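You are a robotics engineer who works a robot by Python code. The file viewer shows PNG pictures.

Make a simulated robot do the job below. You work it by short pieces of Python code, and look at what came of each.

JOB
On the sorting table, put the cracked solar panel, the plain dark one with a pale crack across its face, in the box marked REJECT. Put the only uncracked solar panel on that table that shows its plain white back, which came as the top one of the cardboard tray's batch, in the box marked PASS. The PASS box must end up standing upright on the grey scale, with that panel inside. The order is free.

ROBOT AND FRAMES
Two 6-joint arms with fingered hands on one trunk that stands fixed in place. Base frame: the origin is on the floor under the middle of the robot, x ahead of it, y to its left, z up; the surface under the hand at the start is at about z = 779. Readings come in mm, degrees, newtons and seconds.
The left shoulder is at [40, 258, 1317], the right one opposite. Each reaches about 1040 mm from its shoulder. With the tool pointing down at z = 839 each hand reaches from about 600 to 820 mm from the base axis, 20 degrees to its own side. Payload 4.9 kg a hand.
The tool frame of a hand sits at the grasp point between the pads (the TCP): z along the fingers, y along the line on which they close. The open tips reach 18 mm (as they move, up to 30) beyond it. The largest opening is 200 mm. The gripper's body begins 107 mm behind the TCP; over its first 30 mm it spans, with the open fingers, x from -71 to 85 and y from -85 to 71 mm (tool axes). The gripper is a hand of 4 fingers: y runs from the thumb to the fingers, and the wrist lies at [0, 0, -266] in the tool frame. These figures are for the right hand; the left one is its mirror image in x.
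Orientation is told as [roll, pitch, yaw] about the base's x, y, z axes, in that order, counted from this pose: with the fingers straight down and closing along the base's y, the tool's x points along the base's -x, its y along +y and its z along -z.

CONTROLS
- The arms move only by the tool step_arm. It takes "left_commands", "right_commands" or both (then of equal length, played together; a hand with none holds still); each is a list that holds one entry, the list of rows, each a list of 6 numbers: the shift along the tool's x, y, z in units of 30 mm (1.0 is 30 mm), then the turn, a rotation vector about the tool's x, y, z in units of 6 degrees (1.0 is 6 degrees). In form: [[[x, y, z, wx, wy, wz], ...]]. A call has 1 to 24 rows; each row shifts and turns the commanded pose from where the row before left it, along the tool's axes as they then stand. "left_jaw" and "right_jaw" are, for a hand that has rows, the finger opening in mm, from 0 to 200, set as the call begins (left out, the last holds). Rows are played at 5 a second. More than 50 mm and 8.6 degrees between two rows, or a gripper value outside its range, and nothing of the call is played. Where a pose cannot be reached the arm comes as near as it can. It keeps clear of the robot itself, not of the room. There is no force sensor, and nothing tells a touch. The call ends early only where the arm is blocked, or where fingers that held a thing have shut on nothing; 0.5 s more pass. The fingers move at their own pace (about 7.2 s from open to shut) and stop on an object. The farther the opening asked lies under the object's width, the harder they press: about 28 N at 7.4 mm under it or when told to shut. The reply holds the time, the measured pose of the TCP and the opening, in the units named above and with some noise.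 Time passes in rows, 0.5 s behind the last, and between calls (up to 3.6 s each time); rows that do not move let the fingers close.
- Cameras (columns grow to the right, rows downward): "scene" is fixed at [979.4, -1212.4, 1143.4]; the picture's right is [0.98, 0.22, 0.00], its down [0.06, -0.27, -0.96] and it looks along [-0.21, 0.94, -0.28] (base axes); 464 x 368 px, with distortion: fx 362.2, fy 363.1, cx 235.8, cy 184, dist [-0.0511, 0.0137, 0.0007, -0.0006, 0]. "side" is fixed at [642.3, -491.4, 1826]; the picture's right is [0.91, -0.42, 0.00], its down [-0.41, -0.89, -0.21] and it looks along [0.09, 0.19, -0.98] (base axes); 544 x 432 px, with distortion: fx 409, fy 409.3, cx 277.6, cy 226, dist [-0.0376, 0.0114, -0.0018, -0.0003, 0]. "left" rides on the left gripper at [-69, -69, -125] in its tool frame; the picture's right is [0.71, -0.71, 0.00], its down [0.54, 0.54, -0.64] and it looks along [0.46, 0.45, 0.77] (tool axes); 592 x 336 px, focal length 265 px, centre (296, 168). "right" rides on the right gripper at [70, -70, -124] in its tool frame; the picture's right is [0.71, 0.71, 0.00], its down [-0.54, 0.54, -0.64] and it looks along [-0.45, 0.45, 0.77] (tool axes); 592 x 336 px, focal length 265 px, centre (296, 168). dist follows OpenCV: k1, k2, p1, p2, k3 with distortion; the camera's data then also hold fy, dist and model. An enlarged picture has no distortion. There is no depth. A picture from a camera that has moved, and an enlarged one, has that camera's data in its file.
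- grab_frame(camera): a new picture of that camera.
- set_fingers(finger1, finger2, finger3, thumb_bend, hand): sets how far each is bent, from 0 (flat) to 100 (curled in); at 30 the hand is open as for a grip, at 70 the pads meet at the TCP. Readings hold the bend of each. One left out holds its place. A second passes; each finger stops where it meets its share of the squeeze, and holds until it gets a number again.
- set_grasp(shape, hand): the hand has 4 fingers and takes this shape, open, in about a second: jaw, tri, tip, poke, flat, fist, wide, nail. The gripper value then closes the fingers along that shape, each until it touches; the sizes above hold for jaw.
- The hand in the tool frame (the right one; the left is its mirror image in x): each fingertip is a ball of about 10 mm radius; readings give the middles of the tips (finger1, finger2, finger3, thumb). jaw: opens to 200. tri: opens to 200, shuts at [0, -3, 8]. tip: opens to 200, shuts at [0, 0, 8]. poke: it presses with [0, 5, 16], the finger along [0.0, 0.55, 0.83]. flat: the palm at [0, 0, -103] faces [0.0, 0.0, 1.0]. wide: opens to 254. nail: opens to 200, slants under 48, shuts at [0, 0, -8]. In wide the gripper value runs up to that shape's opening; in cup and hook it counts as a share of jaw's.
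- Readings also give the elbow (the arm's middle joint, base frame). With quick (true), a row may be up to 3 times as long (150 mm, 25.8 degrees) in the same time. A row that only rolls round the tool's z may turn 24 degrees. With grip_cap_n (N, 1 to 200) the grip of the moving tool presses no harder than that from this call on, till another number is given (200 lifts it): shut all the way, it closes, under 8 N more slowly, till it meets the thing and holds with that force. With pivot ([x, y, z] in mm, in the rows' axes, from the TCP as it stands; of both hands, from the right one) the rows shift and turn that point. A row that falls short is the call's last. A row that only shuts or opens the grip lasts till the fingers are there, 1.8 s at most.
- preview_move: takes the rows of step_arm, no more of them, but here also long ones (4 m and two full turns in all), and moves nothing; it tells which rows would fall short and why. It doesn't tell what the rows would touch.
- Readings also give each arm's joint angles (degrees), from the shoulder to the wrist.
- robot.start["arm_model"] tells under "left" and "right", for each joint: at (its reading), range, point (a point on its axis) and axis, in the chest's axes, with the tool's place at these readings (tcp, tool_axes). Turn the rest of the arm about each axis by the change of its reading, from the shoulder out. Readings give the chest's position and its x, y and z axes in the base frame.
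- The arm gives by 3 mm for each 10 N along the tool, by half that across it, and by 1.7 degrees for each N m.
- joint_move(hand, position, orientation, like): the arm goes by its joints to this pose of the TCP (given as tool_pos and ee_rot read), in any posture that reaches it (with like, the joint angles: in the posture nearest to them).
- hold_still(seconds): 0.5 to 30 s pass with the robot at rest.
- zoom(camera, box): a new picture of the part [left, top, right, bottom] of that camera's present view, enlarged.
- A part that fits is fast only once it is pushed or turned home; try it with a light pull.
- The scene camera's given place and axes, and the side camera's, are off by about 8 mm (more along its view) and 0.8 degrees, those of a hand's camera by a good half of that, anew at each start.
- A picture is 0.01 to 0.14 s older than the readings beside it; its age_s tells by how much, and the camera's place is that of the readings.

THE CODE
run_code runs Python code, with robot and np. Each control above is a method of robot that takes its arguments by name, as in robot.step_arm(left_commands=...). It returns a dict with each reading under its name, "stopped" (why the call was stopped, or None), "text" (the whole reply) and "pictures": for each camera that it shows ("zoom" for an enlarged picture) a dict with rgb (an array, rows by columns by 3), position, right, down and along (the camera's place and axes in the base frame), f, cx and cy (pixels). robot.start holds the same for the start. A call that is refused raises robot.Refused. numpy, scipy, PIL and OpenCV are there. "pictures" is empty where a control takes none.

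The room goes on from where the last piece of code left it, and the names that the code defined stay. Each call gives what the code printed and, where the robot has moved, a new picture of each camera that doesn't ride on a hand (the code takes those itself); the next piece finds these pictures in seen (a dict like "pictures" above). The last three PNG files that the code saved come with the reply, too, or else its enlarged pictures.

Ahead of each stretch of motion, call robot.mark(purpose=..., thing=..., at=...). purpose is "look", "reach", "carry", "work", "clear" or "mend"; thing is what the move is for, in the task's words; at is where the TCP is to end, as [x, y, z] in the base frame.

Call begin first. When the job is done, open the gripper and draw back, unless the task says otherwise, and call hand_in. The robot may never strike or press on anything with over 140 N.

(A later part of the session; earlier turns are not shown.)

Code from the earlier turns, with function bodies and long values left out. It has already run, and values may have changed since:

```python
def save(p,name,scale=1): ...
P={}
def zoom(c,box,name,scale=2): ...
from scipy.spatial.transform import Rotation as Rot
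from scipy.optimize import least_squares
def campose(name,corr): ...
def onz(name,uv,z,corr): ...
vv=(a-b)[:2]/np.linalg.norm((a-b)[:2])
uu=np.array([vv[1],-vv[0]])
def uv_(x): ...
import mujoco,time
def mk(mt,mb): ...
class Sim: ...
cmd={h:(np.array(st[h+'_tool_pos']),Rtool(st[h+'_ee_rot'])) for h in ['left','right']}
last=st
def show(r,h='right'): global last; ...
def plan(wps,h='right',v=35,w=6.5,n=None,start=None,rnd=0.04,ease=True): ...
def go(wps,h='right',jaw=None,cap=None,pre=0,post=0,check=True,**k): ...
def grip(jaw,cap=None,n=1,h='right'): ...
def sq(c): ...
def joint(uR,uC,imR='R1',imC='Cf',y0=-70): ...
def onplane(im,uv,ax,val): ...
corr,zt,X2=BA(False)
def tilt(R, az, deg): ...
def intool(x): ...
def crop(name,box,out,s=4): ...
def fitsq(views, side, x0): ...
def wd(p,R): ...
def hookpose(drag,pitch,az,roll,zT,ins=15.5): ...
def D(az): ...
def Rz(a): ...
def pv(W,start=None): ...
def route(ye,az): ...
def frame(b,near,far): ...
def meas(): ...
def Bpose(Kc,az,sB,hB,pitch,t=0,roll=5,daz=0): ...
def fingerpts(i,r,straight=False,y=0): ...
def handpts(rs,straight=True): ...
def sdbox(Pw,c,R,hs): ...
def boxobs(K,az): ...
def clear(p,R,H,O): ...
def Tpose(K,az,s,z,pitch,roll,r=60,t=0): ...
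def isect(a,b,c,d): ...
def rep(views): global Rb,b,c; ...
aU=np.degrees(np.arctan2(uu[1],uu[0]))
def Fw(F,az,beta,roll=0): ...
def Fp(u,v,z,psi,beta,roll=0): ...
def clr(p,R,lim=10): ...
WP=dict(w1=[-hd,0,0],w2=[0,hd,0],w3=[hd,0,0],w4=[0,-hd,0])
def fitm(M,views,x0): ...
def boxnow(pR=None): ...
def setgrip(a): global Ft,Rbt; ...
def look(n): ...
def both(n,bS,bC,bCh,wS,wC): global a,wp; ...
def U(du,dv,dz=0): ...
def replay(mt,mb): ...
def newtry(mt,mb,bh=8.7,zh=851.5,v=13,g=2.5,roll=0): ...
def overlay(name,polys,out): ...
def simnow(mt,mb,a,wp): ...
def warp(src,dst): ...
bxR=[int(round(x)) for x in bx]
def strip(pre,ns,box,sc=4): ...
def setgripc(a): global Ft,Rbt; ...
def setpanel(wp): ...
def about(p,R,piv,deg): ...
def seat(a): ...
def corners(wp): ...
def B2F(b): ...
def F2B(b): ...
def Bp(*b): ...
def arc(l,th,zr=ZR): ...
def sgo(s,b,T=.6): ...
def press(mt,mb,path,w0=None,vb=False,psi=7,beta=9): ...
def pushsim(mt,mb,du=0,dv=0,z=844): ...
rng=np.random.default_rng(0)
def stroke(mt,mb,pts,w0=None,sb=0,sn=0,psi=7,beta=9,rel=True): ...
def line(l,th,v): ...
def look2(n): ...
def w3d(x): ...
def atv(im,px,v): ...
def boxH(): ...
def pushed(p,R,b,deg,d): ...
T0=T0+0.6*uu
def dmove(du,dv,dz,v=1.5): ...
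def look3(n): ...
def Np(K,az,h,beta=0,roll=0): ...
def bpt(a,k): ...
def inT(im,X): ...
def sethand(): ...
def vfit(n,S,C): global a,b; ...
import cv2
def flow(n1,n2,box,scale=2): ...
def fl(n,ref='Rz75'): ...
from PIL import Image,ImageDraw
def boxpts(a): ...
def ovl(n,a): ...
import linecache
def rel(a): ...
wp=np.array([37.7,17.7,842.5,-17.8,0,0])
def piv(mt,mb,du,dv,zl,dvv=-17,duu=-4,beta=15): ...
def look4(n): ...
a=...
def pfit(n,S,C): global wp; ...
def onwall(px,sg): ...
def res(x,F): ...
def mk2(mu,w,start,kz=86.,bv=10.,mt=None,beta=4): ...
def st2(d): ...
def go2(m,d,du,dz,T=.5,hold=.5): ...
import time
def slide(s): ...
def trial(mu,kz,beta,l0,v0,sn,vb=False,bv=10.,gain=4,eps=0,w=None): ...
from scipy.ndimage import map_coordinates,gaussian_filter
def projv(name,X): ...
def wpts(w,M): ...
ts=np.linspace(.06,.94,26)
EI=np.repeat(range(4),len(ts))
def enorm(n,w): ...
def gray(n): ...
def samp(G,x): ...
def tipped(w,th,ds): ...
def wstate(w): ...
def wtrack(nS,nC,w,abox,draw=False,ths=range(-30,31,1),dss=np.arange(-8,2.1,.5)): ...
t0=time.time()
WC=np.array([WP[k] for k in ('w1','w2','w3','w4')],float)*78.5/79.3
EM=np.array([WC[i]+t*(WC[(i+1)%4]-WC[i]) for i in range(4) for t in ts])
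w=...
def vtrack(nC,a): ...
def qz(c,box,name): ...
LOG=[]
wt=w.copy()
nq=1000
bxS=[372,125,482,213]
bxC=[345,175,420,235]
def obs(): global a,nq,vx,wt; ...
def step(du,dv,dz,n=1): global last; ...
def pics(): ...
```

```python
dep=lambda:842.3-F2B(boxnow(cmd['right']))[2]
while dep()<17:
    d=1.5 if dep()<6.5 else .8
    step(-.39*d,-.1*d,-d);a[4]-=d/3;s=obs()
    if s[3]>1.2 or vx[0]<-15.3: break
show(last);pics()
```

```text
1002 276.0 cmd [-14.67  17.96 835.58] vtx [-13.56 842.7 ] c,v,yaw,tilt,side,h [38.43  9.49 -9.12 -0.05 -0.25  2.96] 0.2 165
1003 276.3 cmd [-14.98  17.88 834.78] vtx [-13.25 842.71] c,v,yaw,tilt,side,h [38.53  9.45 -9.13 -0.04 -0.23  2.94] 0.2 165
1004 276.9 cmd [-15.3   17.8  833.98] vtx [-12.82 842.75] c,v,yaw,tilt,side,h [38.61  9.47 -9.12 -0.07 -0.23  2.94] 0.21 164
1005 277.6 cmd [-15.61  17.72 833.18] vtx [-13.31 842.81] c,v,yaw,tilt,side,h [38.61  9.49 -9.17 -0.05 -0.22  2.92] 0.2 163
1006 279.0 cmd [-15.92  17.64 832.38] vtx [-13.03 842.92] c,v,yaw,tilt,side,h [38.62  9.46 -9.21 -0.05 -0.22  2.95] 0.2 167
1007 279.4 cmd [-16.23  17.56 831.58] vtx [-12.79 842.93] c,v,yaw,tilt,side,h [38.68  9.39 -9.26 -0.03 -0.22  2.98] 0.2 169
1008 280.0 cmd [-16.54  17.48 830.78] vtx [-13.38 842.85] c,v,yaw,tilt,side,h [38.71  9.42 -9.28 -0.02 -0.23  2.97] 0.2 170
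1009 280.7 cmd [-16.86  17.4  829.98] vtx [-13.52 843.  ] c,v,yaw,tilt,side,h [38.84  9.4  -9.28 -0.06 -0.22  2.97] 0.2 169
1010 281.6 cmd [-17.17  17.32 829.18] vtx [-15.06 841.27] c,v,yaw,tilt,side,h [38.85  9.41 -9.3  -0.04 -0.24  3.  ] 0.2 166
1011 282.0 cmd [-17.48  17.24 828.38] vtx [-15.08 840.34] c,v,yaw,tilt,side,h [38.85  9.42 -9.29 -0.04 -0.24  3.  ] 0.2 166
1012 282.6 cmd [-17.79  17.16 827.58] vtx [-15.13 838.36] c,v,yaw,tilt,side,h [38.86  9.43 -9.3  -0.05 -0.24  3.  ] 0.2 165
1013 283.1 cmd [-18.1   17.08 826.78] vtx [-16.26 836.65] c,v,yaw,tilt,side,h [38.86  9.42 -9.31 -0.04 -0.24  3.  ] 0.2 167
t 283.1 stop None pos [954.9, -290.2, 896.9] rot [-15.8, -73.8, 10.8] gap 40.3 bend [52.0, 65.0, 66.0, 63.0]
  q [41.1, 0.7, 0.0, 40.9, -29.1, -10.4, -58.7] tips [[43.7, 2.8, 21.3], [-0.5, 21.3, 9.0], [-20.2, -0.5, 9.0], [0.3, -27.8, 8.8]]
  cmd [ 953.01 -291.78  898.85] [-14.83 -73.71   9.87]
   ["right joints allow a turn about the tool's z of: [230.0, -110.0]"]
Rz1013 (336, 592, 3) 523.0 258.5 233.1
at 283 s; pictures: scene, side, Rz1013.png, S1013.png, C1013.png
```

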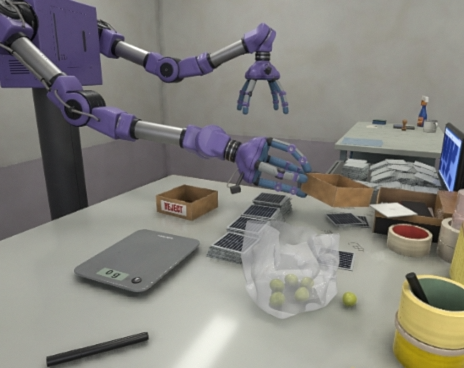

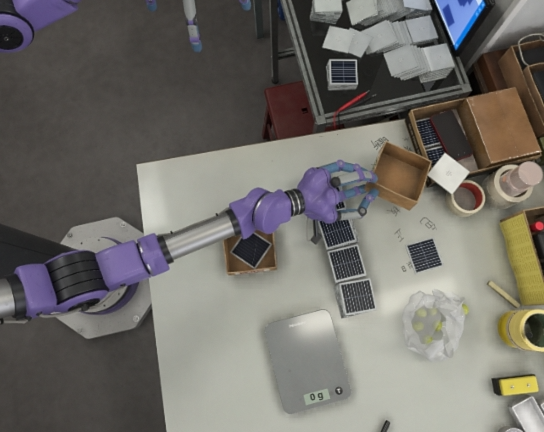

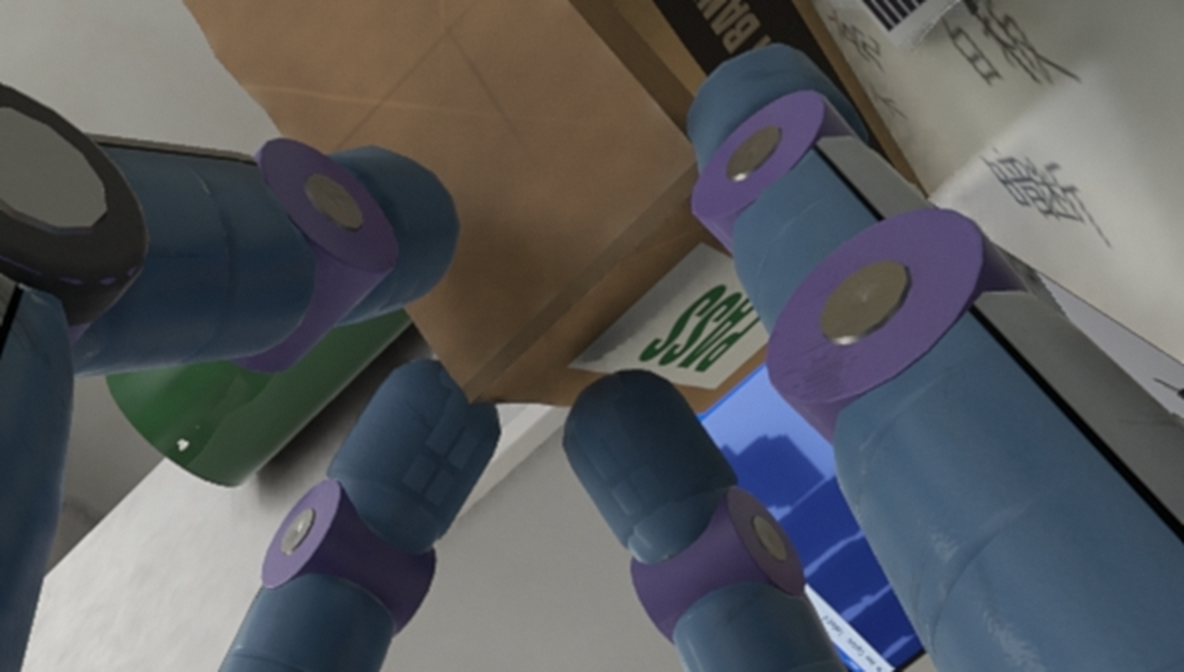

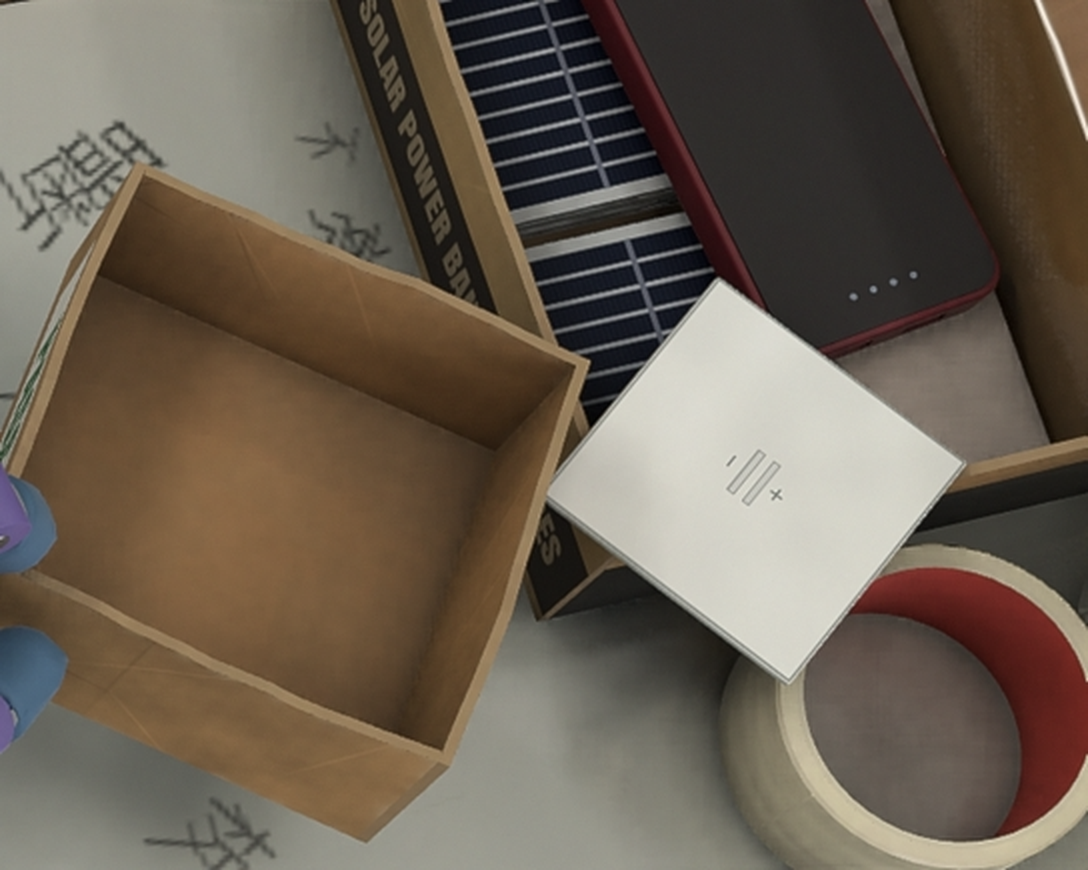

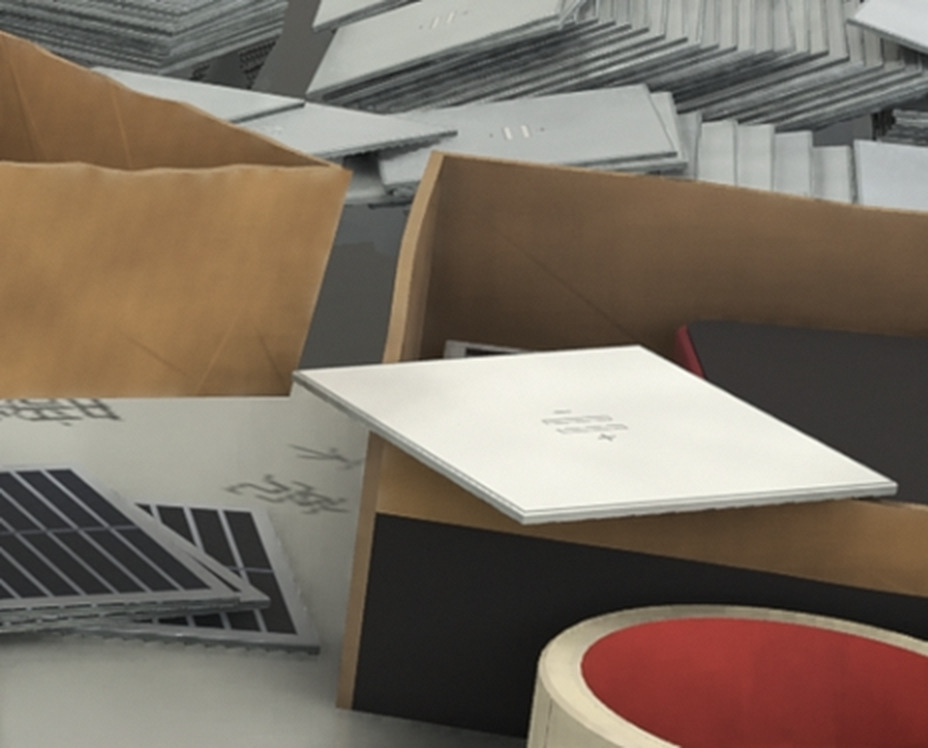

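```python
vfit(1013,[(590,360),(136,163),(449,766),(367,843)],[(352,172),(292,396)]);rel(a)
M_=Image.new('RGB',(1200,1040));ns=[89]+list(range(1001,1012))
for i,n in enumerate(ns):
    im=Image.fromarray(np.asarray(P['C%d'%n]['rgb']).astype(np.uint8)).crop((130,165,180,205)).resize((300,240),Image.LANCZOS);ImageDraw.Draw(im).text((4,4),str(n));M_.paste(im,(300*(i%4),240*(i//4)))
    im=Image.fromarray(np.asarray(P['S%d'%n]['rgb']).astype(np.uint8)).crop((280,165,340,215)).resize((192,160),Image.LANCZOS);ImageDraw.Draw(im).text((4,4),str(n));M_.paste(im,(200*(i%6),720+160*(i//6)))
M_.save('seq.png')
```

```text
box [-10.46  40.03 880.2    6.89   8.17  -4.9 ] 1.7 vertex [-16.98  34.94 830.89] [-16.91  34.94 831.29]
[array([  8.79,   4.9 , -55.43]), array([ 2.42, 23.01, -9.84]), array([4.86, 1.01, 9.49]), array([  1.85, -26.08, -11.07])] side gaps [np.float64(4.557476103821092), np.float64(7.129677673778456)]
N,Nb in tool [array([-10.18,  -1.63,   5.44]), array([39.4 , -2.1 , 11.92])] yaw,-rho,roll [ 0.31 -7.44 -0.58]
at 283 s; pictures: seq.png
```

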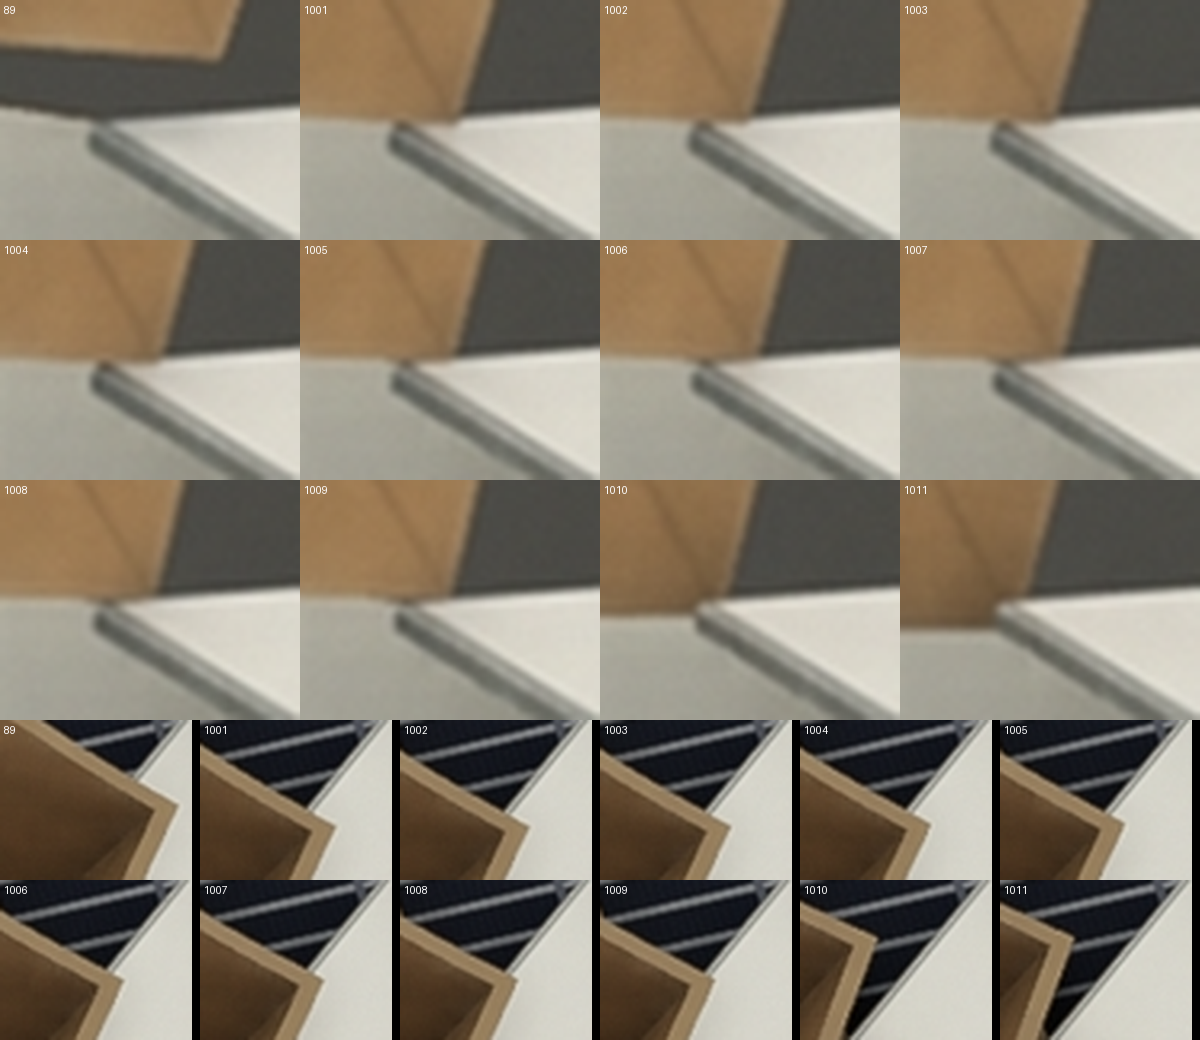

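```python
a_now=a.copy();wp_now=wp.copy()
ks=sorted([k for k in linecache.cache if k.startswith('code') and k[4:].isdigit()],key=lambda k:int(k[4:]))
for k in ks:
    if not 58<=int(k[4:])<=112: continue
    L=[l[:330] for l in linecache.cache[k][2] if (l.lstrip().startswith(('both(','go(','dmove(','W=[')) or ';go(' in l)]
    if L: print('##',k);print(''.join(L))
```

```text
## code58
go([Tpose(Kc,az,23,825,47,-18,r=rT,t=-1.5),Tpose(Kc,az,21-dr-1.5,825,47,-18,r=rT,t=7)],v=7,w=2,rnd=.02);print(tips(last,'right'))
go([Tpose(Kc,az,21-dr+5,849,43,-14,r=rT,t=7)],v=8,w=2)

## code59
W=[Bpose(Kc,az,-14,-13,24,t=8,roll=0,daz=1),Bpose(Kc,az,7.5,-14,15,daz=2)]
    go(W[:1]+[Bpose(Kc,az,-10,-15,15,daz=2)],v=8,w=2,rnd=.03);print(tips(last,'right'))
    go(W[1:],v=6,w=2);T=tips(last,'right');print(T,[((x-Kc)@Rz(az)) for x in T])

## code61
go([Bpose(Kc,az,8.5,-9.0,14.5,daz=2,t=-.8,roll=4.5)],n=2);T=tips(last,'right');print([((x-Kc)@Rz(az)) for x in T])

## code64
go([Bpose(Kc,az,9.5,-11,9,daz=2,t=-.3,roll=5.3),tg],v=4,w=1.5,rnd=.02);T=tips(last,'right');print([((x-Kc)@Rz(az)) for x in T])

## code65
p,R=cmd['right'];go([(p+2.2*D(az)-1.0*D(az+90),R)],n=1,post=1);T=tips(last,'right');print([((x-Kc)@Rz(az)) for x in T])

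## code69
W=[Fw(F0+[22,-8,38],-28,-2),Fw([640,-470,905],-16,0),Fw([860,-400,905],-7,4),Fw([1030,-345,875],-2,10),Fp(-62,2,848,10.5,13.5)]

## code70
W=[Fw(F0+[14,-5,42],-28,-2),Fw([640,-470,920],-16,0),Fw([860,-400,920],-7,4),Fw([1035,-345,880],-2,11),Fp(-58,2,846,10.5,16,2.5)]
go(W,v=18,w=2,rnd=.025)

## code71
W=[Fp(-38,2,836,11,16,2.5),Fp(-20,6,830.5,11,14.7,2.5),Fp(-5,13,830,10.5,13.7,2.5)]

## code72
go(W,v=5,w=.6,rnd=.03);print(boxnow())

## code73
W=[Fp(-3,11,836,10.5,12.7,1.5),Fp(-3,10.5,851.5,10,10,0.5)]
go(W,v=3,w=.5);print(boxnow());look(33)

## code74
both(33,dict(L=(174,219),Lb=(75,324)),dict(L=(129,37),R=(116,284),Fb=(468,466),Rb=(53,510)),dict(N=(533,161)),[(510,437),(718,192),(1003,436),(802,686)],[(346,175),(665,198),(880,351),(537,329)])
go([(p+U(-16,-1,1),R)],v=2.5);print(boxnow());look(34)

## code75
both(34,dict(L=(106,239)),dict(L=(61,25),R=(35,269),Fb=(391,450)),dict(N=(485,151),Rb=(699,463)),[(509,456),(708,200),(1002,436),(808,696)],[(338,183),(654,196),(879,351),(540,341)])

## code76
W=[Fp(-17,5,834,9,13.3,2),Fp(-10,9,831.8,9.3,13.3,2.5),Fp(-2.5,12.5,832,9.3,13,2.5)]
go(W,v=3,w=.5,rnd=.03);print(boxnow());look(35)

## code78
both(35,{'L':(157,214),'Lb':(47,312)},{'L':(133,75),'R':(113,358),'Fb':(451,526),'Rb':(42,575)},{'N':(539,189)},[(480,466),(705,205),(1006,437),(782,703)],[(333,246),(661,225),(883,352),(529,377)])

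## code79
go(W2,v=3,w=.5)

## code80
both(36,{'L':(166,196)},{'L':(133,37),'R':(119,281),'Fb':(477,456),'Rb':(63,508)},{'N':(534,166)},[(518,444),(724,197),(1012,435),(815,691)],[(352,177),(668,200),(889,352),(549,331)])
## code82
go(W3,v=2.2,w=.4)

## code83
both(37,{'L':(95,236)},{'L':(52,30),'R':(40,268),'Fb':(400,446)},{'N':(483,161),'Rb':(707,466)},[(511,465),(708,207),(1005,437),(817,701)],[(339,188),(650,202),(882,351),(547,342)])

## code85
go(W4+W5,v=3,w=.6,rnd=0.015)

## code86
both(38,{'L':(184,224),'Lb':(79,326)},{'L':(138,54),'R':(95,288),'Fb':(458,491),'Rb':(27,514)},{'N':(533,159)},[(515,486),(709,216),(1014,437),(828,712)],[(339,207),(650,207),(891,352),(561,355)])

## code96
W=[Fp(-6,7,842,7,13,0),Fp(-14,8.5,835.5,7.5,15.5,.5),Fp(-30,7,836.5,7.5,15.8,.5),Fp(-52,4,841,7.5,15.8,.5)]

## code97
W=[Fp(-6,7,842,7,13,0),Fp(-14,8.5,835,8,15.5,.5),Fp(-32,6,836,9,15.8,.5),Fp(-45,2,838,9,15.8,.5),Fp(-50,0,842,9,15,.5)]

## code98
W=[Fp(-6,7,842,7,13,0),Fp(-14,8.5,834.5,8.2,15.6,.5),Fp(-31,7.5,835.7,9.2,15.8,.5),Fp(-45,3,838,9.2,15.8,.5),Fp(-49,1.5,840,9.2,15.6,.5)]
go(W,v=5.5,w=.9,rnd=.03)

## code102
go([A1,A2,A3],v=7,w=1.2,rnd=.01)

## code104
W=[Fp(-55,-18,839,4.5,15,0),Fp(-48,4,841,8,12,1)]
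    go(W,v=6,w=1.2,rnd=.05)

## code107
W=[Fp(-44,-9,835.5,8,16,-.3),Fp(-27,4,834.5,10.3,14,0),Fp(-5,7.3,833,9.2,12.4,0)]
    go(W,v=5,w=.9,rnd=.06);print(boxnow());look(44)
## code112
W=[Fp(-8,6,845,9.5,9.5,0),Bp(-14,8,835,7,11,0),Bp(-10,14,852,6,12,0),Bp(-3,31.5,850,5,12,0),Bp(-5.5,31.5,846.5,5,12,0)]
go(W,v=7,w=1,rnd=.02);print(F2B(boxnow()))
at 283 s; pictures: none, as the robot has not moved
```

```python
np.set_printoptions(precision=1)
for k in ks:
    if not 70<=int(k[4:])<=112: continue
    for l in linecache.cache[k][2]:
        if l.startswith('both('):
            print('##',k,l[:8])
            try: exec(l)
            except Exception as ex: print(ex)
a=a_now.copy();wp=wp_now.copy()
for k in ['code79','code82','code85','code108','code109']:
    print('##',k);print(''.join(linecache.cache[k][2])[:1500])
ns=[33,34,36,37,38,44];M_=Image.new('RGB',(464*3,374*2))
for i,n in enumerate(ns): M_.paste(Image.fromarray(np.asarray(P['C%d'%n]['rgb']).astype(np.uint8)),(464*(i%3),374*(i//3)))
M_.save('hist.png')
```

```text
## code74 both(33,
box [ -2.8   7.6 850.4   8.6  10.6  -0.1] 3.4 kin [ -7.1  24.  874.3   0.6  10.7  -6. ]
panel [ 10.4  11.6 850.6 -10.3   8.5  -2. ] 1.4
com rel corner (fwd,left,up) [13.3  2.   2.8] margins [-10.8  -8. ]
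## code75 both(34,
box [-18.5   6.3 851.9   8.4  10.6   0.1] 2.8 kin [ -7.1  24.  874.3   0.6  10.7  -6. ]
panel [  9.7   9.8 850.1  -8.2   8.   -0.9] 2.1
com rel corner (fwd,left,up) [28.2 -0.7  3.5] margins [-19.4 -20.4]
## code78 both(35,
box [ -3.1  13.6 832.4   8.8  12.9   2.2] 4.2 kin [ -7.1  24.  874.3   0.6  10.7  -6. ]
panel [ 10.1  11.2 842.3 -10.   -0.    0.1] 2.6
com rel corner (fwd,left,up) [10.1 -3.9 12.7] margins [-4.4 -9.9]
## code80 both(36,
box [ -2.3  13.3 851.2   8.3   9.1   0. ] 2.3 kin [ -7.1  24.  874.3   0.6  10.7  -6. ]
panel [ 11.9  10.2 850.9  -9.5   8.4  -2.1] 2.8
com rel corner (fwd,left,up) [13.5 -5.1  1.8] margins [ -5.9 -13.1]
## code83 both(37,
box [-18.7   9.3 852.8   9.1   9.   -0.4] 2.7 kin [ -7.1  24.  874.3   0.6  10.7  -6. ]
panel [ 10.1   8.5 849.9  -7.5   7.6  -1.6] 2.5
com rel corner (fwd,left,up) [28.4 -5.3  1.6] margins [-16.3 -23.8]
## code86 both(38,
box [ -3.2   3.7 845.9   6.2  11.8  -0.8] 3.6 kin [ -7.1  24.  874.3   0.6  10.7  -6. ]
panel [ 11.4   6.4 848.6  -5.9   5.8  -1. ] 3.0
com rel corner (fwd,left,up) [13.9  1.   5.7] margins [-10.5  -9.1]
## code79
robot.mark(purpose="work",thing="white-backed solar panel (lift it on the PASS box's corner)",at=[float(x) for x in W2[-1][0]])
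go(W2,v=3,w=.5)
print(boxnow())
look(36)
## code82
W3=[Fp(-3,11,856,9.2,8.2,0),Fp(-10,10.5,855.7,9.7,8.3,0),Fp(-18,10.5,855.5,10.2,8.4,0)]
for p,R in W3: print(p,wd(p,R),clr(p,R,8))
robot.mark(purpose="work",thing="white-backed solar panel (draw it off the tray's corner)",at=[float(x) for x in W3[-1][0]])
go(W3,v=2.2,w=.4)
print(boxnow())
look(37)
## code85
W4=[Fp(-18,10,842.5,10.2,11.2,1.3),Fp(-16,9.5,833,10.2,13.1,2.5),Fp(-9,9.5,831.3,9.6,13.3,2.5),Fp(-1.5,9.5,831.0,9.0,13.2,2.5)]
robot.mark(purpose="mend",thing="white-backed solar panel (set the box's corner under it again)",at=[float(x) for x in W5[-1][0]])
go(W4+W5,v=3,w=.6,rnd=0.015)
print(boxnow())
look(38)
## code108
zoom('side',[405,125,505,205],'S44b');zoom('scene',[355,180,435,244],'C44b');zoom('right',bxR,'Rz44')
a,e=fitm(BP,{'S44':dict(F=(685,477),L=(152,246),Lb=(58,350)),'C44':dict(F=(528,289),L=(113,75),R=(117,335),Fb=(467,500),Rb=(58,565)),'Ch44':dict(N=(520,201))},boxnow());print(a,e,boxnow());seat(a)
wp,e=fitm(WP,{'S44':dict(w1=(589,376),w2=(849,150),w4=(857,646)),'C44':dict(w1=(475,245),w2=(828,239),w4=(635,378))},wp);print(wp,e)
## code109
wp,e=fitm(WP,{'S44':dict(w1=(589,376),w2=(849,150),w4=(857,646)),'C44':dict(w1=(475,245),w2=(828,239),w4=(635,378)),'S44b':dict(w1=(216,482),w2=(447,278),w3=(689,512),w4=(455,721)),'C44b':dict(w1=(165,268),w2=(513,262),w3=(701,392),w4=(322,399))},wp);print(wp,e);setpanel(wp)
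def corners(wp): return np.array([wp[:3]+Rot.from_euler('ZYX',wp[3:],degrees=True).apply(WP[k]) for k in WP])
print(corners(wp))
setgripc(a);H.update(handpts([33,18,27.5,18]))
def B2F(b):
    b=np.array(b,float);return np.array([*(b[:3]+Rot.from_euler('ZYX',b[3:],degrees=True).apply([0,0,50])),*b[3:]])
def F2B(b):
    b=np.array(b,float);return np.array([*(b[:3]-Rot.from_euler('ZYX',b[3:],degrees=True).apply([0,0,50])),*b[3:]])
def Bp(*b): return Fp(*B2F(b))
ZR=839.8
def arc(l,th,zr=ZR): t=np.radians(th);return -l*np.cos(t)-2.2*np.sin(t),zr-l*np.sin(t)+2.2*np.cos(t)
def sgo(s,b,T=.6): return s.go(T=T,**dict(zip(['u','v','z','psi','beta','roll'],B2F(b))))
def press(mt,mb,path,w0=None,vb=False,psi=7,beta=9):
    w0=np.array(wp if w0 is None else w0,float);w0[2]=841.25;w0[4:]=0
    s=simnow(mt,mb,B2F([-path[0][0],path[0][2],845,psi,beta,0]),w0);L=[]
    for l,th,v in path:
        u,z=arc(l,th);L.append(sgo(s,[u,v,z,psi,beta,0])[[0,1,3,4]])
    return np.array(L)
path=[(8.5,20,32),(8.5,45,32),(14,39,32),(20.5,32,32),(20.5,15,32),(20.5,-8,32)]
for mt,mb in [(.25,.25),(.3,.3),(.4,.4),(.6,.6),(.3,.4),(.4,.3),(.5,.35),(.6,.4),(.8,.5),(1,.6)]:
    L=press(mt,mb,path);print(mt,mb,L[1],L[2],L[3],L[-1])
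at 283 s; pictures: hist.png
```

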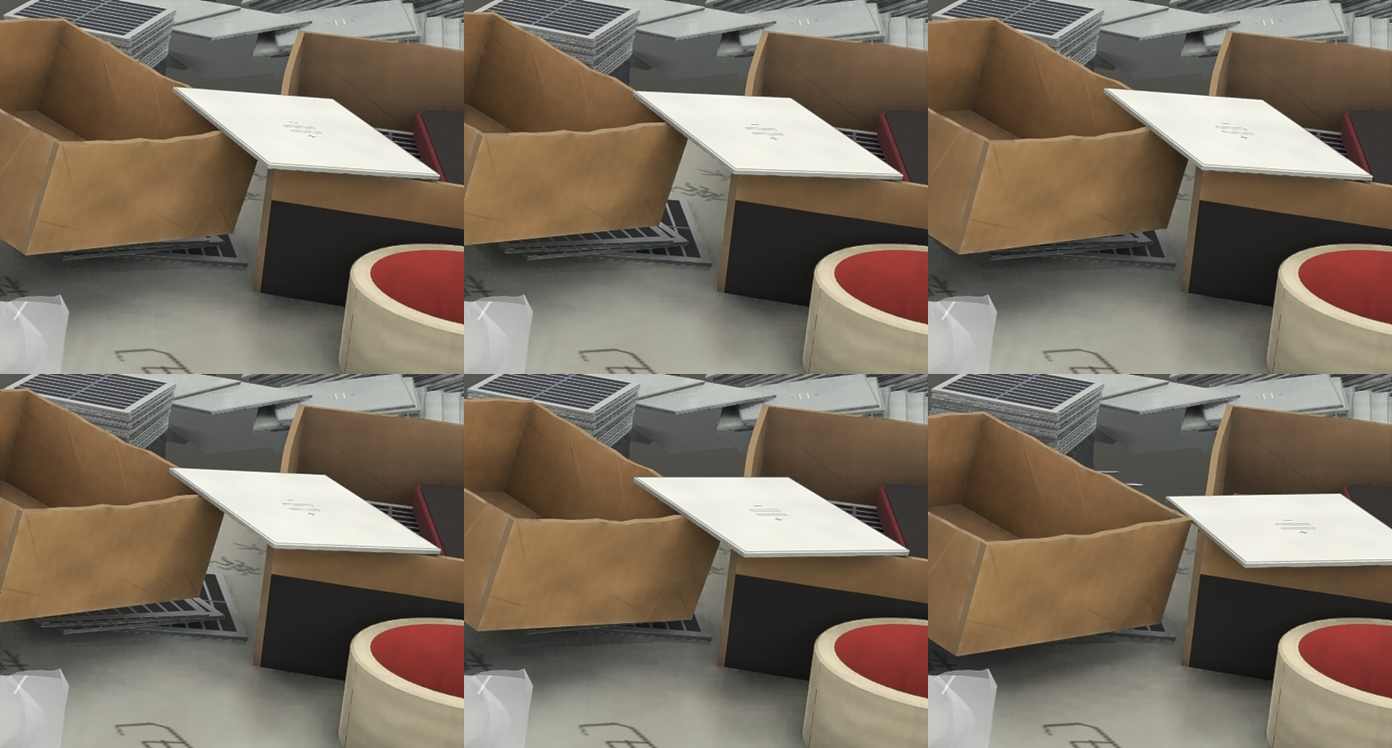

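```python
P['Co']=P['scene_o'];P['So']=P['side_o']
e1=onz('Co',(93,721),783,corr);e2=onz('Co',(296,673),783,corr);print(e1,e2,np.linalg.norm(e1-e2),onz('So',(772,843),783,corr))
setgripc(a)
for v in (-80,-40,0,40):
    best=max((u,be,ps) for u in range(-40,30,2) for be in (18,22,26,30) for ps in (0,4,8) if wd(*Bp(u,v,779,ps,be,-4))<773.5);print(v,best)
for nm,px,z in [('pile top',[(463,90),(686,287)],785),('mid',[(697,264),(353,186)],783),('low',[(606,68),(748,314)],780.6)]:
    print(nm,[uv_(onz('S79',q,z,corr)) for q in px])
zoom('side',[365,130,500,290],'Sw')
```

```text
[ 655.  -897.5  783. ] [ 767.3 -820.5  783. ] 136.18211136941446 [ 762.1 -819.7  783. ]
Ft [-32.3   1.1 182.8]
-80 (8, 18, 4)
-40 (4, 18, 8)
0 (0, 18, 8)
40 (-6, 18, 8)
pile top [array([-65.5, 104.7, 785. ]), array([-22.7,  35.1, 785. ])]
mid [array([-16.9,  41.3, 783. ]), array([-102.6,   85.3,  783. ])]
low [array([-23.1, 103.1, 780.6]), array([ -6.6,  24.7, 780.6])]
Sw (435, 544, 3) 1100.3 -148.7 260.3
at 283 s; pictures: Sw.png
```

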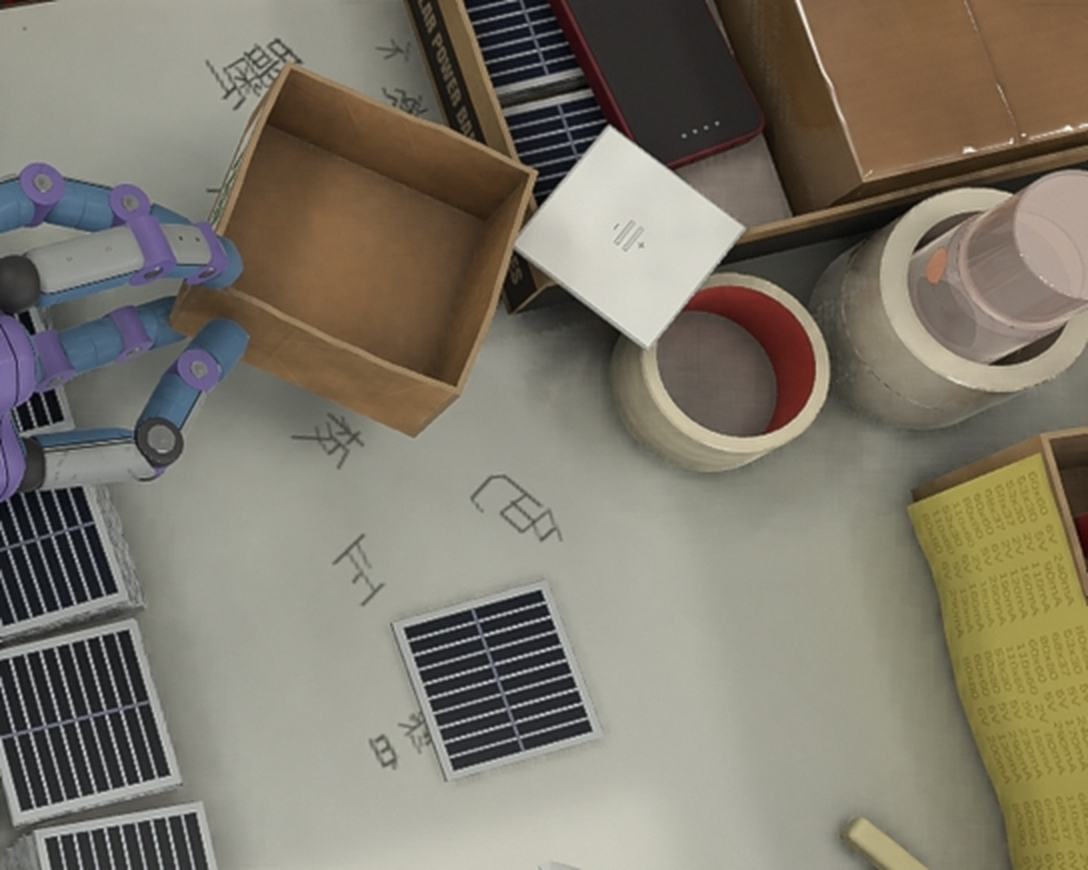

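```python
class SimR:
    def __init__(s,mu,kz,cr,beta,l0,v0,w,eps=0,sn=.15,mt=None):
        s.m,s.d=mk2(mu,w,[-l0,v0,842.4],kz=kz,beta=beta,mt=mt);s.m.jnt_axis[3]=[0,np.cos(np.radians(eps)),-np.sin(np.radians(eps))];s.tau=250/kz/cr;s.er=np.zeros(2);s.sn=sn
    def run(s,du,dz,T,hold):
        m,d=s.m,s.d;q=m.qpos_spring[[7,8]].copy();t=q+np.array([du,dz])/1e3;n=int(T*200)
        for i in range(n+int(hold*200)):
            m.qpos_spring[[7,8]]=q+(t-q)*min(1,(i+1)/n);m.qpos_spring[10]+=(d.qpos[10]-m.qpos_spring[10])*.005/s.tau;mujoco.mj_step(m,d,10)
    def mv(s,du,dz,n=1):
        e=rng.normal()*.28*np.array([.92,-.39])+rng.normal()*s.sn*np.array([.39,.92]);s.run(0,0,.2,0);s.run(du+e[0]-s.er[0],dz+e[1]-s.er[1],.2*n+.1,.2+abs(rng.normal())*.2);s.er=e
        x=st2(s.d);return slide(x)+rng.normal()*.08,x[1],x[3]+rng.normal()*.2,-x[5],x[7]
def policy(mv,c0,l0,gain,D0,K=2.9,B=.3,tg=None,vmin=6,thmax=30,vb=False,fx=.08,thst=11):
    g=np.radians(17);c,v,th,l,z=mv(-.36*D0,-D0,3);n=1
    for i in range(22):
        if vb: print('   ',np.round([c,v,th,l,z],2),tg)
        if th>thmax or c<c0-gain or v<vmin or (th<1 and z<841.3) or (th<1 and i>5): break
        if tg is None and c<c0-.4: tg=max(th-(c0-c)/.2+2,th-3)
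        if tg is not None and th>tg+6: break
        dx=0 if tg is None or th<tg-4 else min(fx*l,c-(c0-gain)+.3)
        dth=(min(7,max(2.5,thst-th)) if tg is None else min(7,tg-th))
        dzv=-dx*np.tan(np.radians(th))-.5*l*np.radians(dth);un=K*(c/l-(c-dx)/(l+dx))-B*c/l
        c,v,th,l,z=mv(min(-dx+un*np.tan(g),(dzv+un)*.36),dzv+un);n+=1
    return n,tg
def trial(mu,kz,cr,l0=12.3,v0=17.3,w=None,gain=5,vb=False,D0=9.5,mt=None,**k):
    w=wp if w is None else w
    S=SimR(mu,kz,cr,8.5,l0,v0,w,eps=rng.normal()+1,mt=mt);n,tg=policy(S.mv,w[0],l0,gain,D0,vb=vb,**k)
    S.run(0,0,.25,0);S.run(-3,18,.8,.6);x=st2(S.d);return (round(x[0]),round(x[1]),n)
wp=np.array([38.9,9.6,842.3,-9.3,0,0])
print(trial(.25,80,.4,vb=True))
for kz,cr in ((100,.4),(75,.3),(75,.55)):
    for mu in (.18,.25,.33,.45): print(kz,cr,mu,[trial(mu,kz,cr) for _ in range(8)])
```

```text
[ 38.7   9.6   1.   13.2 842.2] None
    [ 38.8   9.6   3.4  13.3 841.6] None
    [ 38.9   9.6  10.5  13.4 840. ] None
    [ 39.    9.6   7.   13.6 840.8] None
    [ 38.9   9.6  11.1  13.8 839.7] None
    [ 39.    9.6  11.9  13.8 839.6] None
    [ 38.8   9.4  14.7  14.5 838.7] None
    [ 38.    8.3  19.1  14.9 837.5] None
    [ 36.4   6.6  18.1  15.9 837.4] 16.39530940478361
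    [ 35.    5.2  19.   16.9 836.7] 16.39530940478361
(35, 5, 10)
100 0.4 0.18 [(33, 10, 7), (38, 9, 5), (35, 13, 8), (37, 11, 4), (35, 12, 7), (33, 11, 8), (33, 14, 9), (33, 17, 8)]
100 0.4 0.25 [(37, 11, 5), (34, 13, 9), (34, 14, 8), (33, 5, 8), (33, 13, 9), (34, 11, 8), (33, 8, 9), (33, 15, 10)]
100 0.4 0.33 [(36, 11, 11), (33, 14, 12), (37, 12, 9), (33, 7, 12), (35, 11, 11), (33, 11, 10), (34, 11, 10), (36, 10, 9)]
100 0.4 0.45 [(35, 11, 13), (34, 11, 13), (32, 9, 12), (35, 10, 12), (36, 10, 11), (33, 10, 13), (34, 12, 11), (34, 11, 12)]
75 0.3 0.18 [(34, 4, 5), (34, 17, 7), (36, 8, 6), (33, 9, 7), (34, 5, 5), (33, 6, 7), (34, 8, 8), (33, 18, 8)]
75 0.3 0.25 [(34, 16, 9), (33, 19, 8), (33, 5, 7), (34, 10, 9), (33, 8, 9), (33, 11, 10), (33, 13, 10), (33, 10, 10)]
75 0.3 0.33 [(33, 11, 11), (34, 4, 7), (35, 8, 8), (33, 9, 10), (34, 17, 11), (34, 10, 9), (33, 10, 11), (31, 9, 10)]
75 0.3 0.45 [(34, 10, 9), (33, 10, 8), (34, 11, 9), (35, 10, 8), (35, 14, 10), (33, 10, 8), (33, 13, 9), (35, 10, 8)]
75 0.55 0.18 [(34, 14, 18), (37, 9, 18), (38, 10, 8), (39, 11, 20), (38, 11, 13), (37, 14, 11), (37, 14, 12), (37, 9, 12)]
75 0.55 0.25 [(38, 12, 15), (34, 9, 20), (37, 9, 22), (37, 13, 21), (36, 11, 15), (38, 12, 19), (38, 11, 16), (38, 11, 23)]
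75 0.55 0.33 [(39, 10, 23), (39, 10, 23), (36, 10, 18), (37, 9, 23), (39, 10, 23), (35, 10, 18), (39, 10, 23), (36, 10, 19)]
75 0.55 0.45 [(38, 9, 20), (39, 10, 23), (39, 10, 23), (39, 10, 23), (39, 10, 23), (39, 10, 23), (39, 10, 23), (39, 10, 23)]
at 283 s; pictures: none, as the robot has not moved
```

```python
setgripc(a);setpanel(wp)
ang=(5.5,11,-5)
W=[Bp(-17,34,853,6.5,9.3,-5),Bp(-2,19,860,5.5,11,-5),Bp(-9.5,15.8,847,*ang)]
rows,poses=plan(W,v=7,w=1.2,rnd=.02);print([clr(p,R,7) for p,R in poses])
robot.mark(purpose='mend',thing='white-backed solar panel, set the PASS box corner on its tip again',at=[float(x) for x in W[-1][0]])
go(W,v=7,w=1.2,rnd=.02);print(F2B(boxnow()))
look3(90)
```

```text
Ft [-32.3   1.1 182.8]
[{}, {}, {}, {}, {}, {}, {}, {}, {}, {}, {'panel/box': 6.8}, {'panel/box': 4.7}]
t 285.8 stop None pos [960.6, -307.2, 923.4] rot [-12.6, -71.1, 6.7] gap 40.3 bend [52.0, 65.0, 66.0, 63.0]
  q [42.3, 1.7, 0.0, 44.4, -12.9, -18.7, -69.7] tips [[43.7, 2.8, 21.3], [-0.5, 21.3, 9.0], [-20.2, -0.5, 9.0], [0.3, -27.8, 8.8]]
  cmd [ 960.5 -308.1  923.6] [-12.9 -70.9   6.7]
   ["right joints allow a turn about the tool's z of: [240.0, -100.0]"]
[ -9.5  17.9 847.2   5.8  10.9  -4.9]
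Rz90 (336, 592, 3) 523.0 258.5 233.1
S90 (435, 544, 3) 1987.9 -459.8 496.1
C90 (374, 464, 3) 2180.4 -660.7 59.4
at 286 s; pictures: scene, side, Rz90.png, S90.png, C90.png
```

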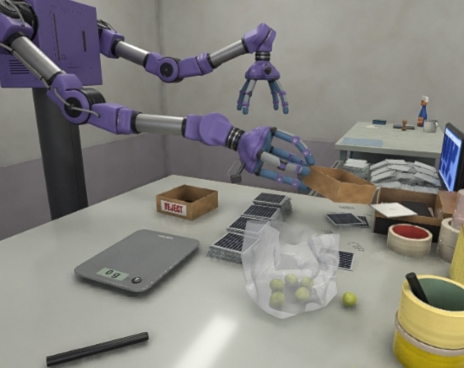

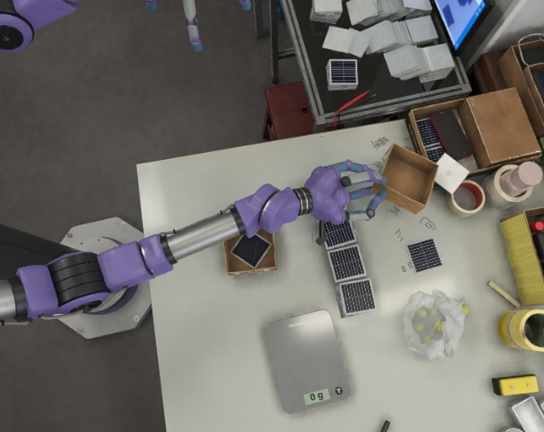

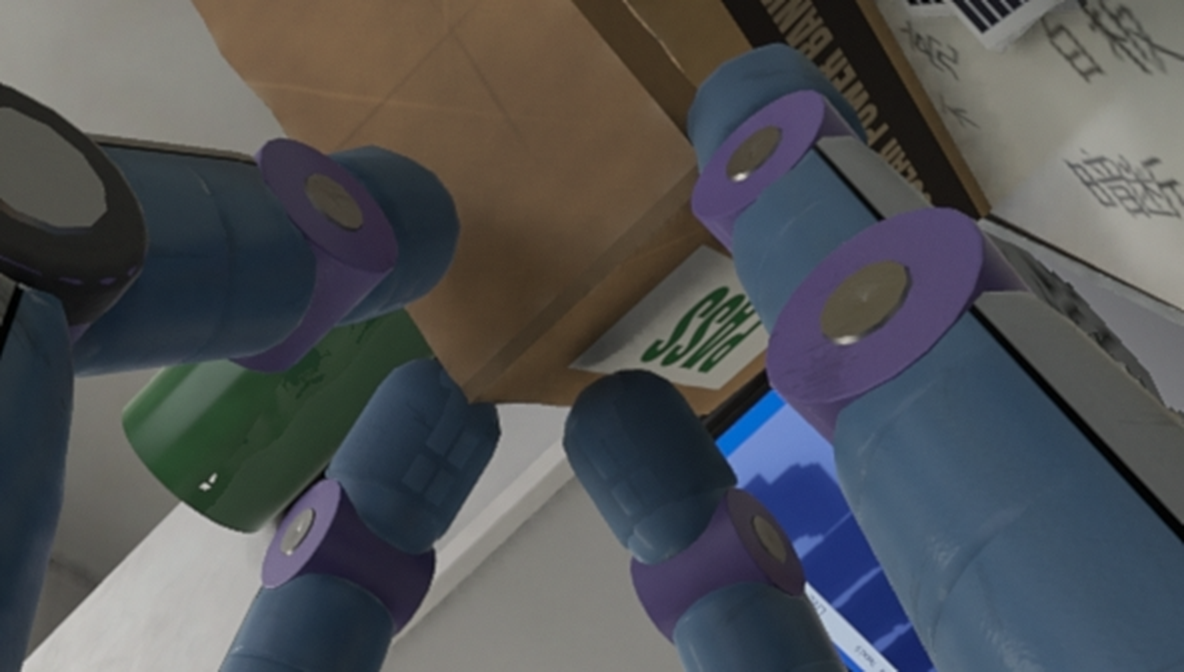

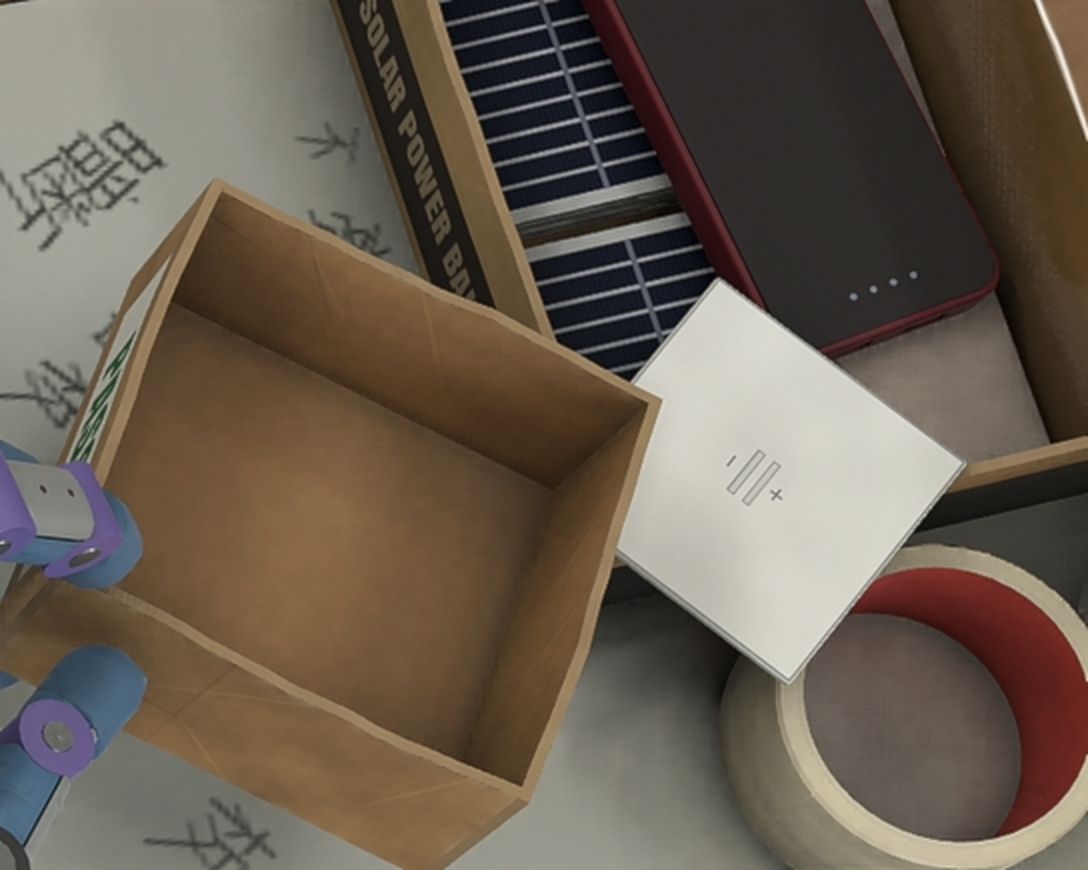

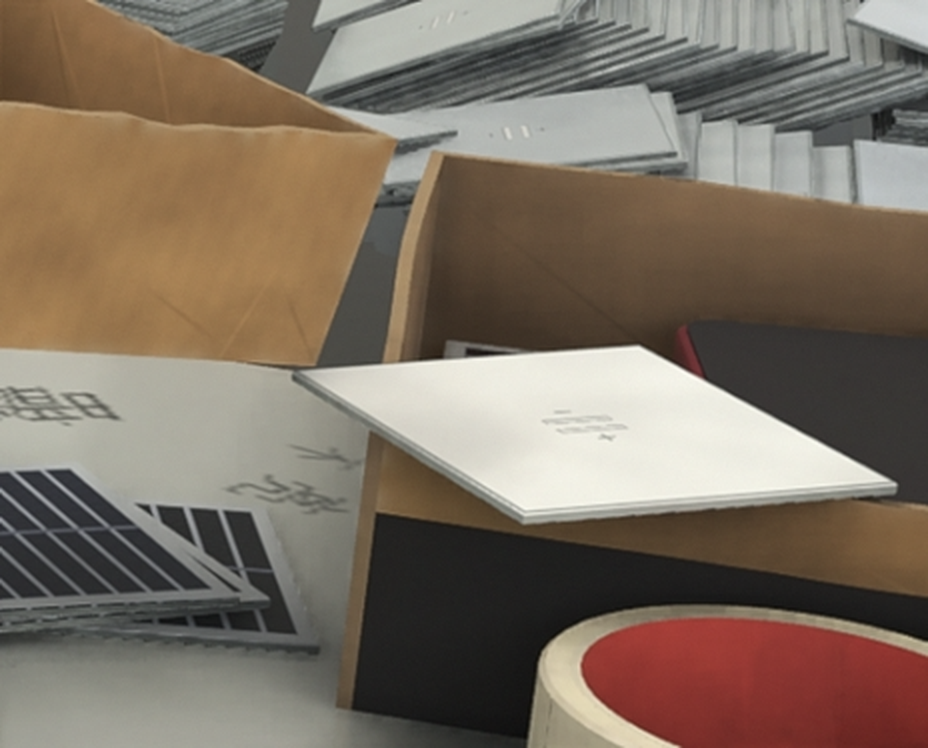

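```python
vfit(90,[(663,402),(217,177),(530,800)],[(398,140),(315,366)]);rel(a);print(vtrack('C90',a))
w,e,k=wtrack('S1013','C1013',wt,None,ths=[0],dss=[0]);print(wstate(w),corners(w))
```

```text
box [ -1.9  21.6 893.1   5.4  12.8  -5. ] 1.7 vertex [-12.4  16.1 844.6] [-12.3  16.1 844.9]
[array([  9.3,   3.6, -56.3]), array([  1.4,  21.4, -10.8]), array([ 3.4, -0.7,  8.5]), array([  1.2, -27.7, -12.3])] side gaps [np.float64(4.1230402682355205), np.float64(8.768300319085895)]
N,Nb in tool [array([-11.4,   0.1,   6.5]), array([38.3, -0.7, 11.5])] yaw,-rho,roll [-0.  -5.7 -0.9]
[-12.5  16.1 844.7]
[38.8  9.6 -9.4 -0.  -0.3  2.9] [[-16.5  18.7 842.8]
 [ 48.   64.9 842.6]
 [ 94.1   0.4 842.8]
 [ 29.6 -45.7 843.1]]
at 286 s; pictures: none, as the robot has not moved
```

```python
setgripc(a);wt=w.copy()
def step(du,dv,dz,n=1,post=2):
    p,R=cmd['right'];d=U(du,dv,dz);global last
    r=robot.step_arm(right_commands=[[[float(x) for x in R.T@d/30/n]+[0.,0.,0.]]*n+[[0.]*6]*post]);cmd['right']=(p+d,R);last=r
    if r['stopped']: raise RuntimeError(r['stopped'])
def obs():
    global wt,nq,vx,a
    nq+=1;qz('side',bxS,'S%d'%nq);qz('scene',bxC,'C%d'%nq)
    vx=vtrack('C%d'%nq,a);bk=F2B(boxnow());a=B2F([*vx,a[3],bk[4]-(vx[2]-bk[2])/3,a[5]])
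    wt,e,k=wtrack('S%d'%nq,'C%d'%nq,wt,a);s=wstate(wt);bc=F2B(boxnow(cmd['right']))[:3]
    LOG.append((nq,last['time'],bc,bk,vx.copy(),s));print(nq,last['time'],'cmd',bc,'kin',bk[:3],'vtx',vx[[0,2]],'c,v,yaw,tilt,side,h',s,round(e,2),k)
    if e>.8 or k<100: raise RuntimeError('track')
    return s
def mvr(du,dz,n=1):
    step(du,.09*dz if dep()>11 else 0,dz,n);s=obs();return s[0],s[1],s[3],-vx[0],vx[2]
robot.mark(purpose='work',thing='white-backed solar panel, tipped and drawn along the tray rim with the PASS box corner',at=[float(x) for x in cmd['right'][0]+U(-12,0,-16)])
print(policy(mvr,38.85,13,5,2.4+8))
step(-2,0,dep()+4,4,1);obs();show(last);pics()
```

```text
Ft [-29.3   1.9 182.4]
1014 286.9 cmd [-16.2  16.1 834.2] kin [-14.7  19.6 834.9] vtx [-14.2 842.2] c,v,yaw,tilt,side,h [38.8  9.4 -9.3 -0.  -0.2  3. ] 0.2 165
1015 287.6 cmd [-16.8  16.1 832.5] kin [-16.5  18.9 834. ] vtx [-14.2 842.6] c,v,yaw,tilt,side,h [38.8  9.4 -9.3 -0.1 -0.2  2.9] 0.19 166
1016 289.8 cmd [-17.4  16.1 830.8] kin [-16.   18.9 830. ] vtx [-13.4 842.6] c,v,yaw,tilt,side,h [39.2  9.4 -9.2 -0.1 -0.2  3. ] 0.2 166
1017 290.5 cmd [-18.   16.  829.1] kin [-18.1  17.3 829. ] vtx [-13.7 842.7] c,v,yaw,tilt,side,h [39.3  9.3 -9.3 -0.1 -0.2  3. ] 0.2 163
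1018 291.4 cmd [-18.6  15.8 827.4] kin [-17.9  19.1 827. ] vtx [-13.4 842.6] c,v,yaw,tilt,side,h [39.4  9.5 -9.3 -0.  -0.2  2.9] 0.22 169
1019 292.1 cmd [-19.2  15.7 825.7] kin [-18.6  17.2 826.2] vtx [-13.7 842.6] c,v,yaw,tilt,side,h [39.5  9.5 -9.3 -0.  -0.2  2.9] 0.25 168
1020 293.2 cmd [-19.9  15.5 824. ] kin [-20.1  17.4 822.2] vtx [-15.6 836.4] c,v,yaw,tilt,side,h [39.5  9.4 -9.2 -0.1 -0.2  3. ] 0.2 170
(7, None)
1021 294.8 cmd [-21.9  15.5 846.3] kin [-20.8  17.2 845.3] vtx [-15.8 841.3] c,v,yaw,tilt,side,h [39.5  9.4 -9.2 -0.  -0.2  3. ] 0.19 165
t 294.8 stop None pos [952.5, -306.5, 924.6] rot [-12.6, -70.9, 6.7] gap 40.5 bend [52.0, 65.0, 65.0, 63.0]
  q [40.2, 1.7, 0.0, 48.3, -10.8, -20.7, -70.9] tips [[43.7, 2.8, 21.3], [-0.5, 21.3, 9.0], [-20.2, -0.5, 9.0], [0.3, -27.8, 8.8]]
  cmd [ 951.2 -306.8  925.4] [-12.9 -70.9   6.7]
   ["right joints allow a turn about the tool's z of: [240.0, -100.0]"]
Rz1021 (336, 592, 3) 523.0 258.5 233.1
at 295 s; pictures: scene, side, Rz1021.png, S1021.png, C1021.png
```

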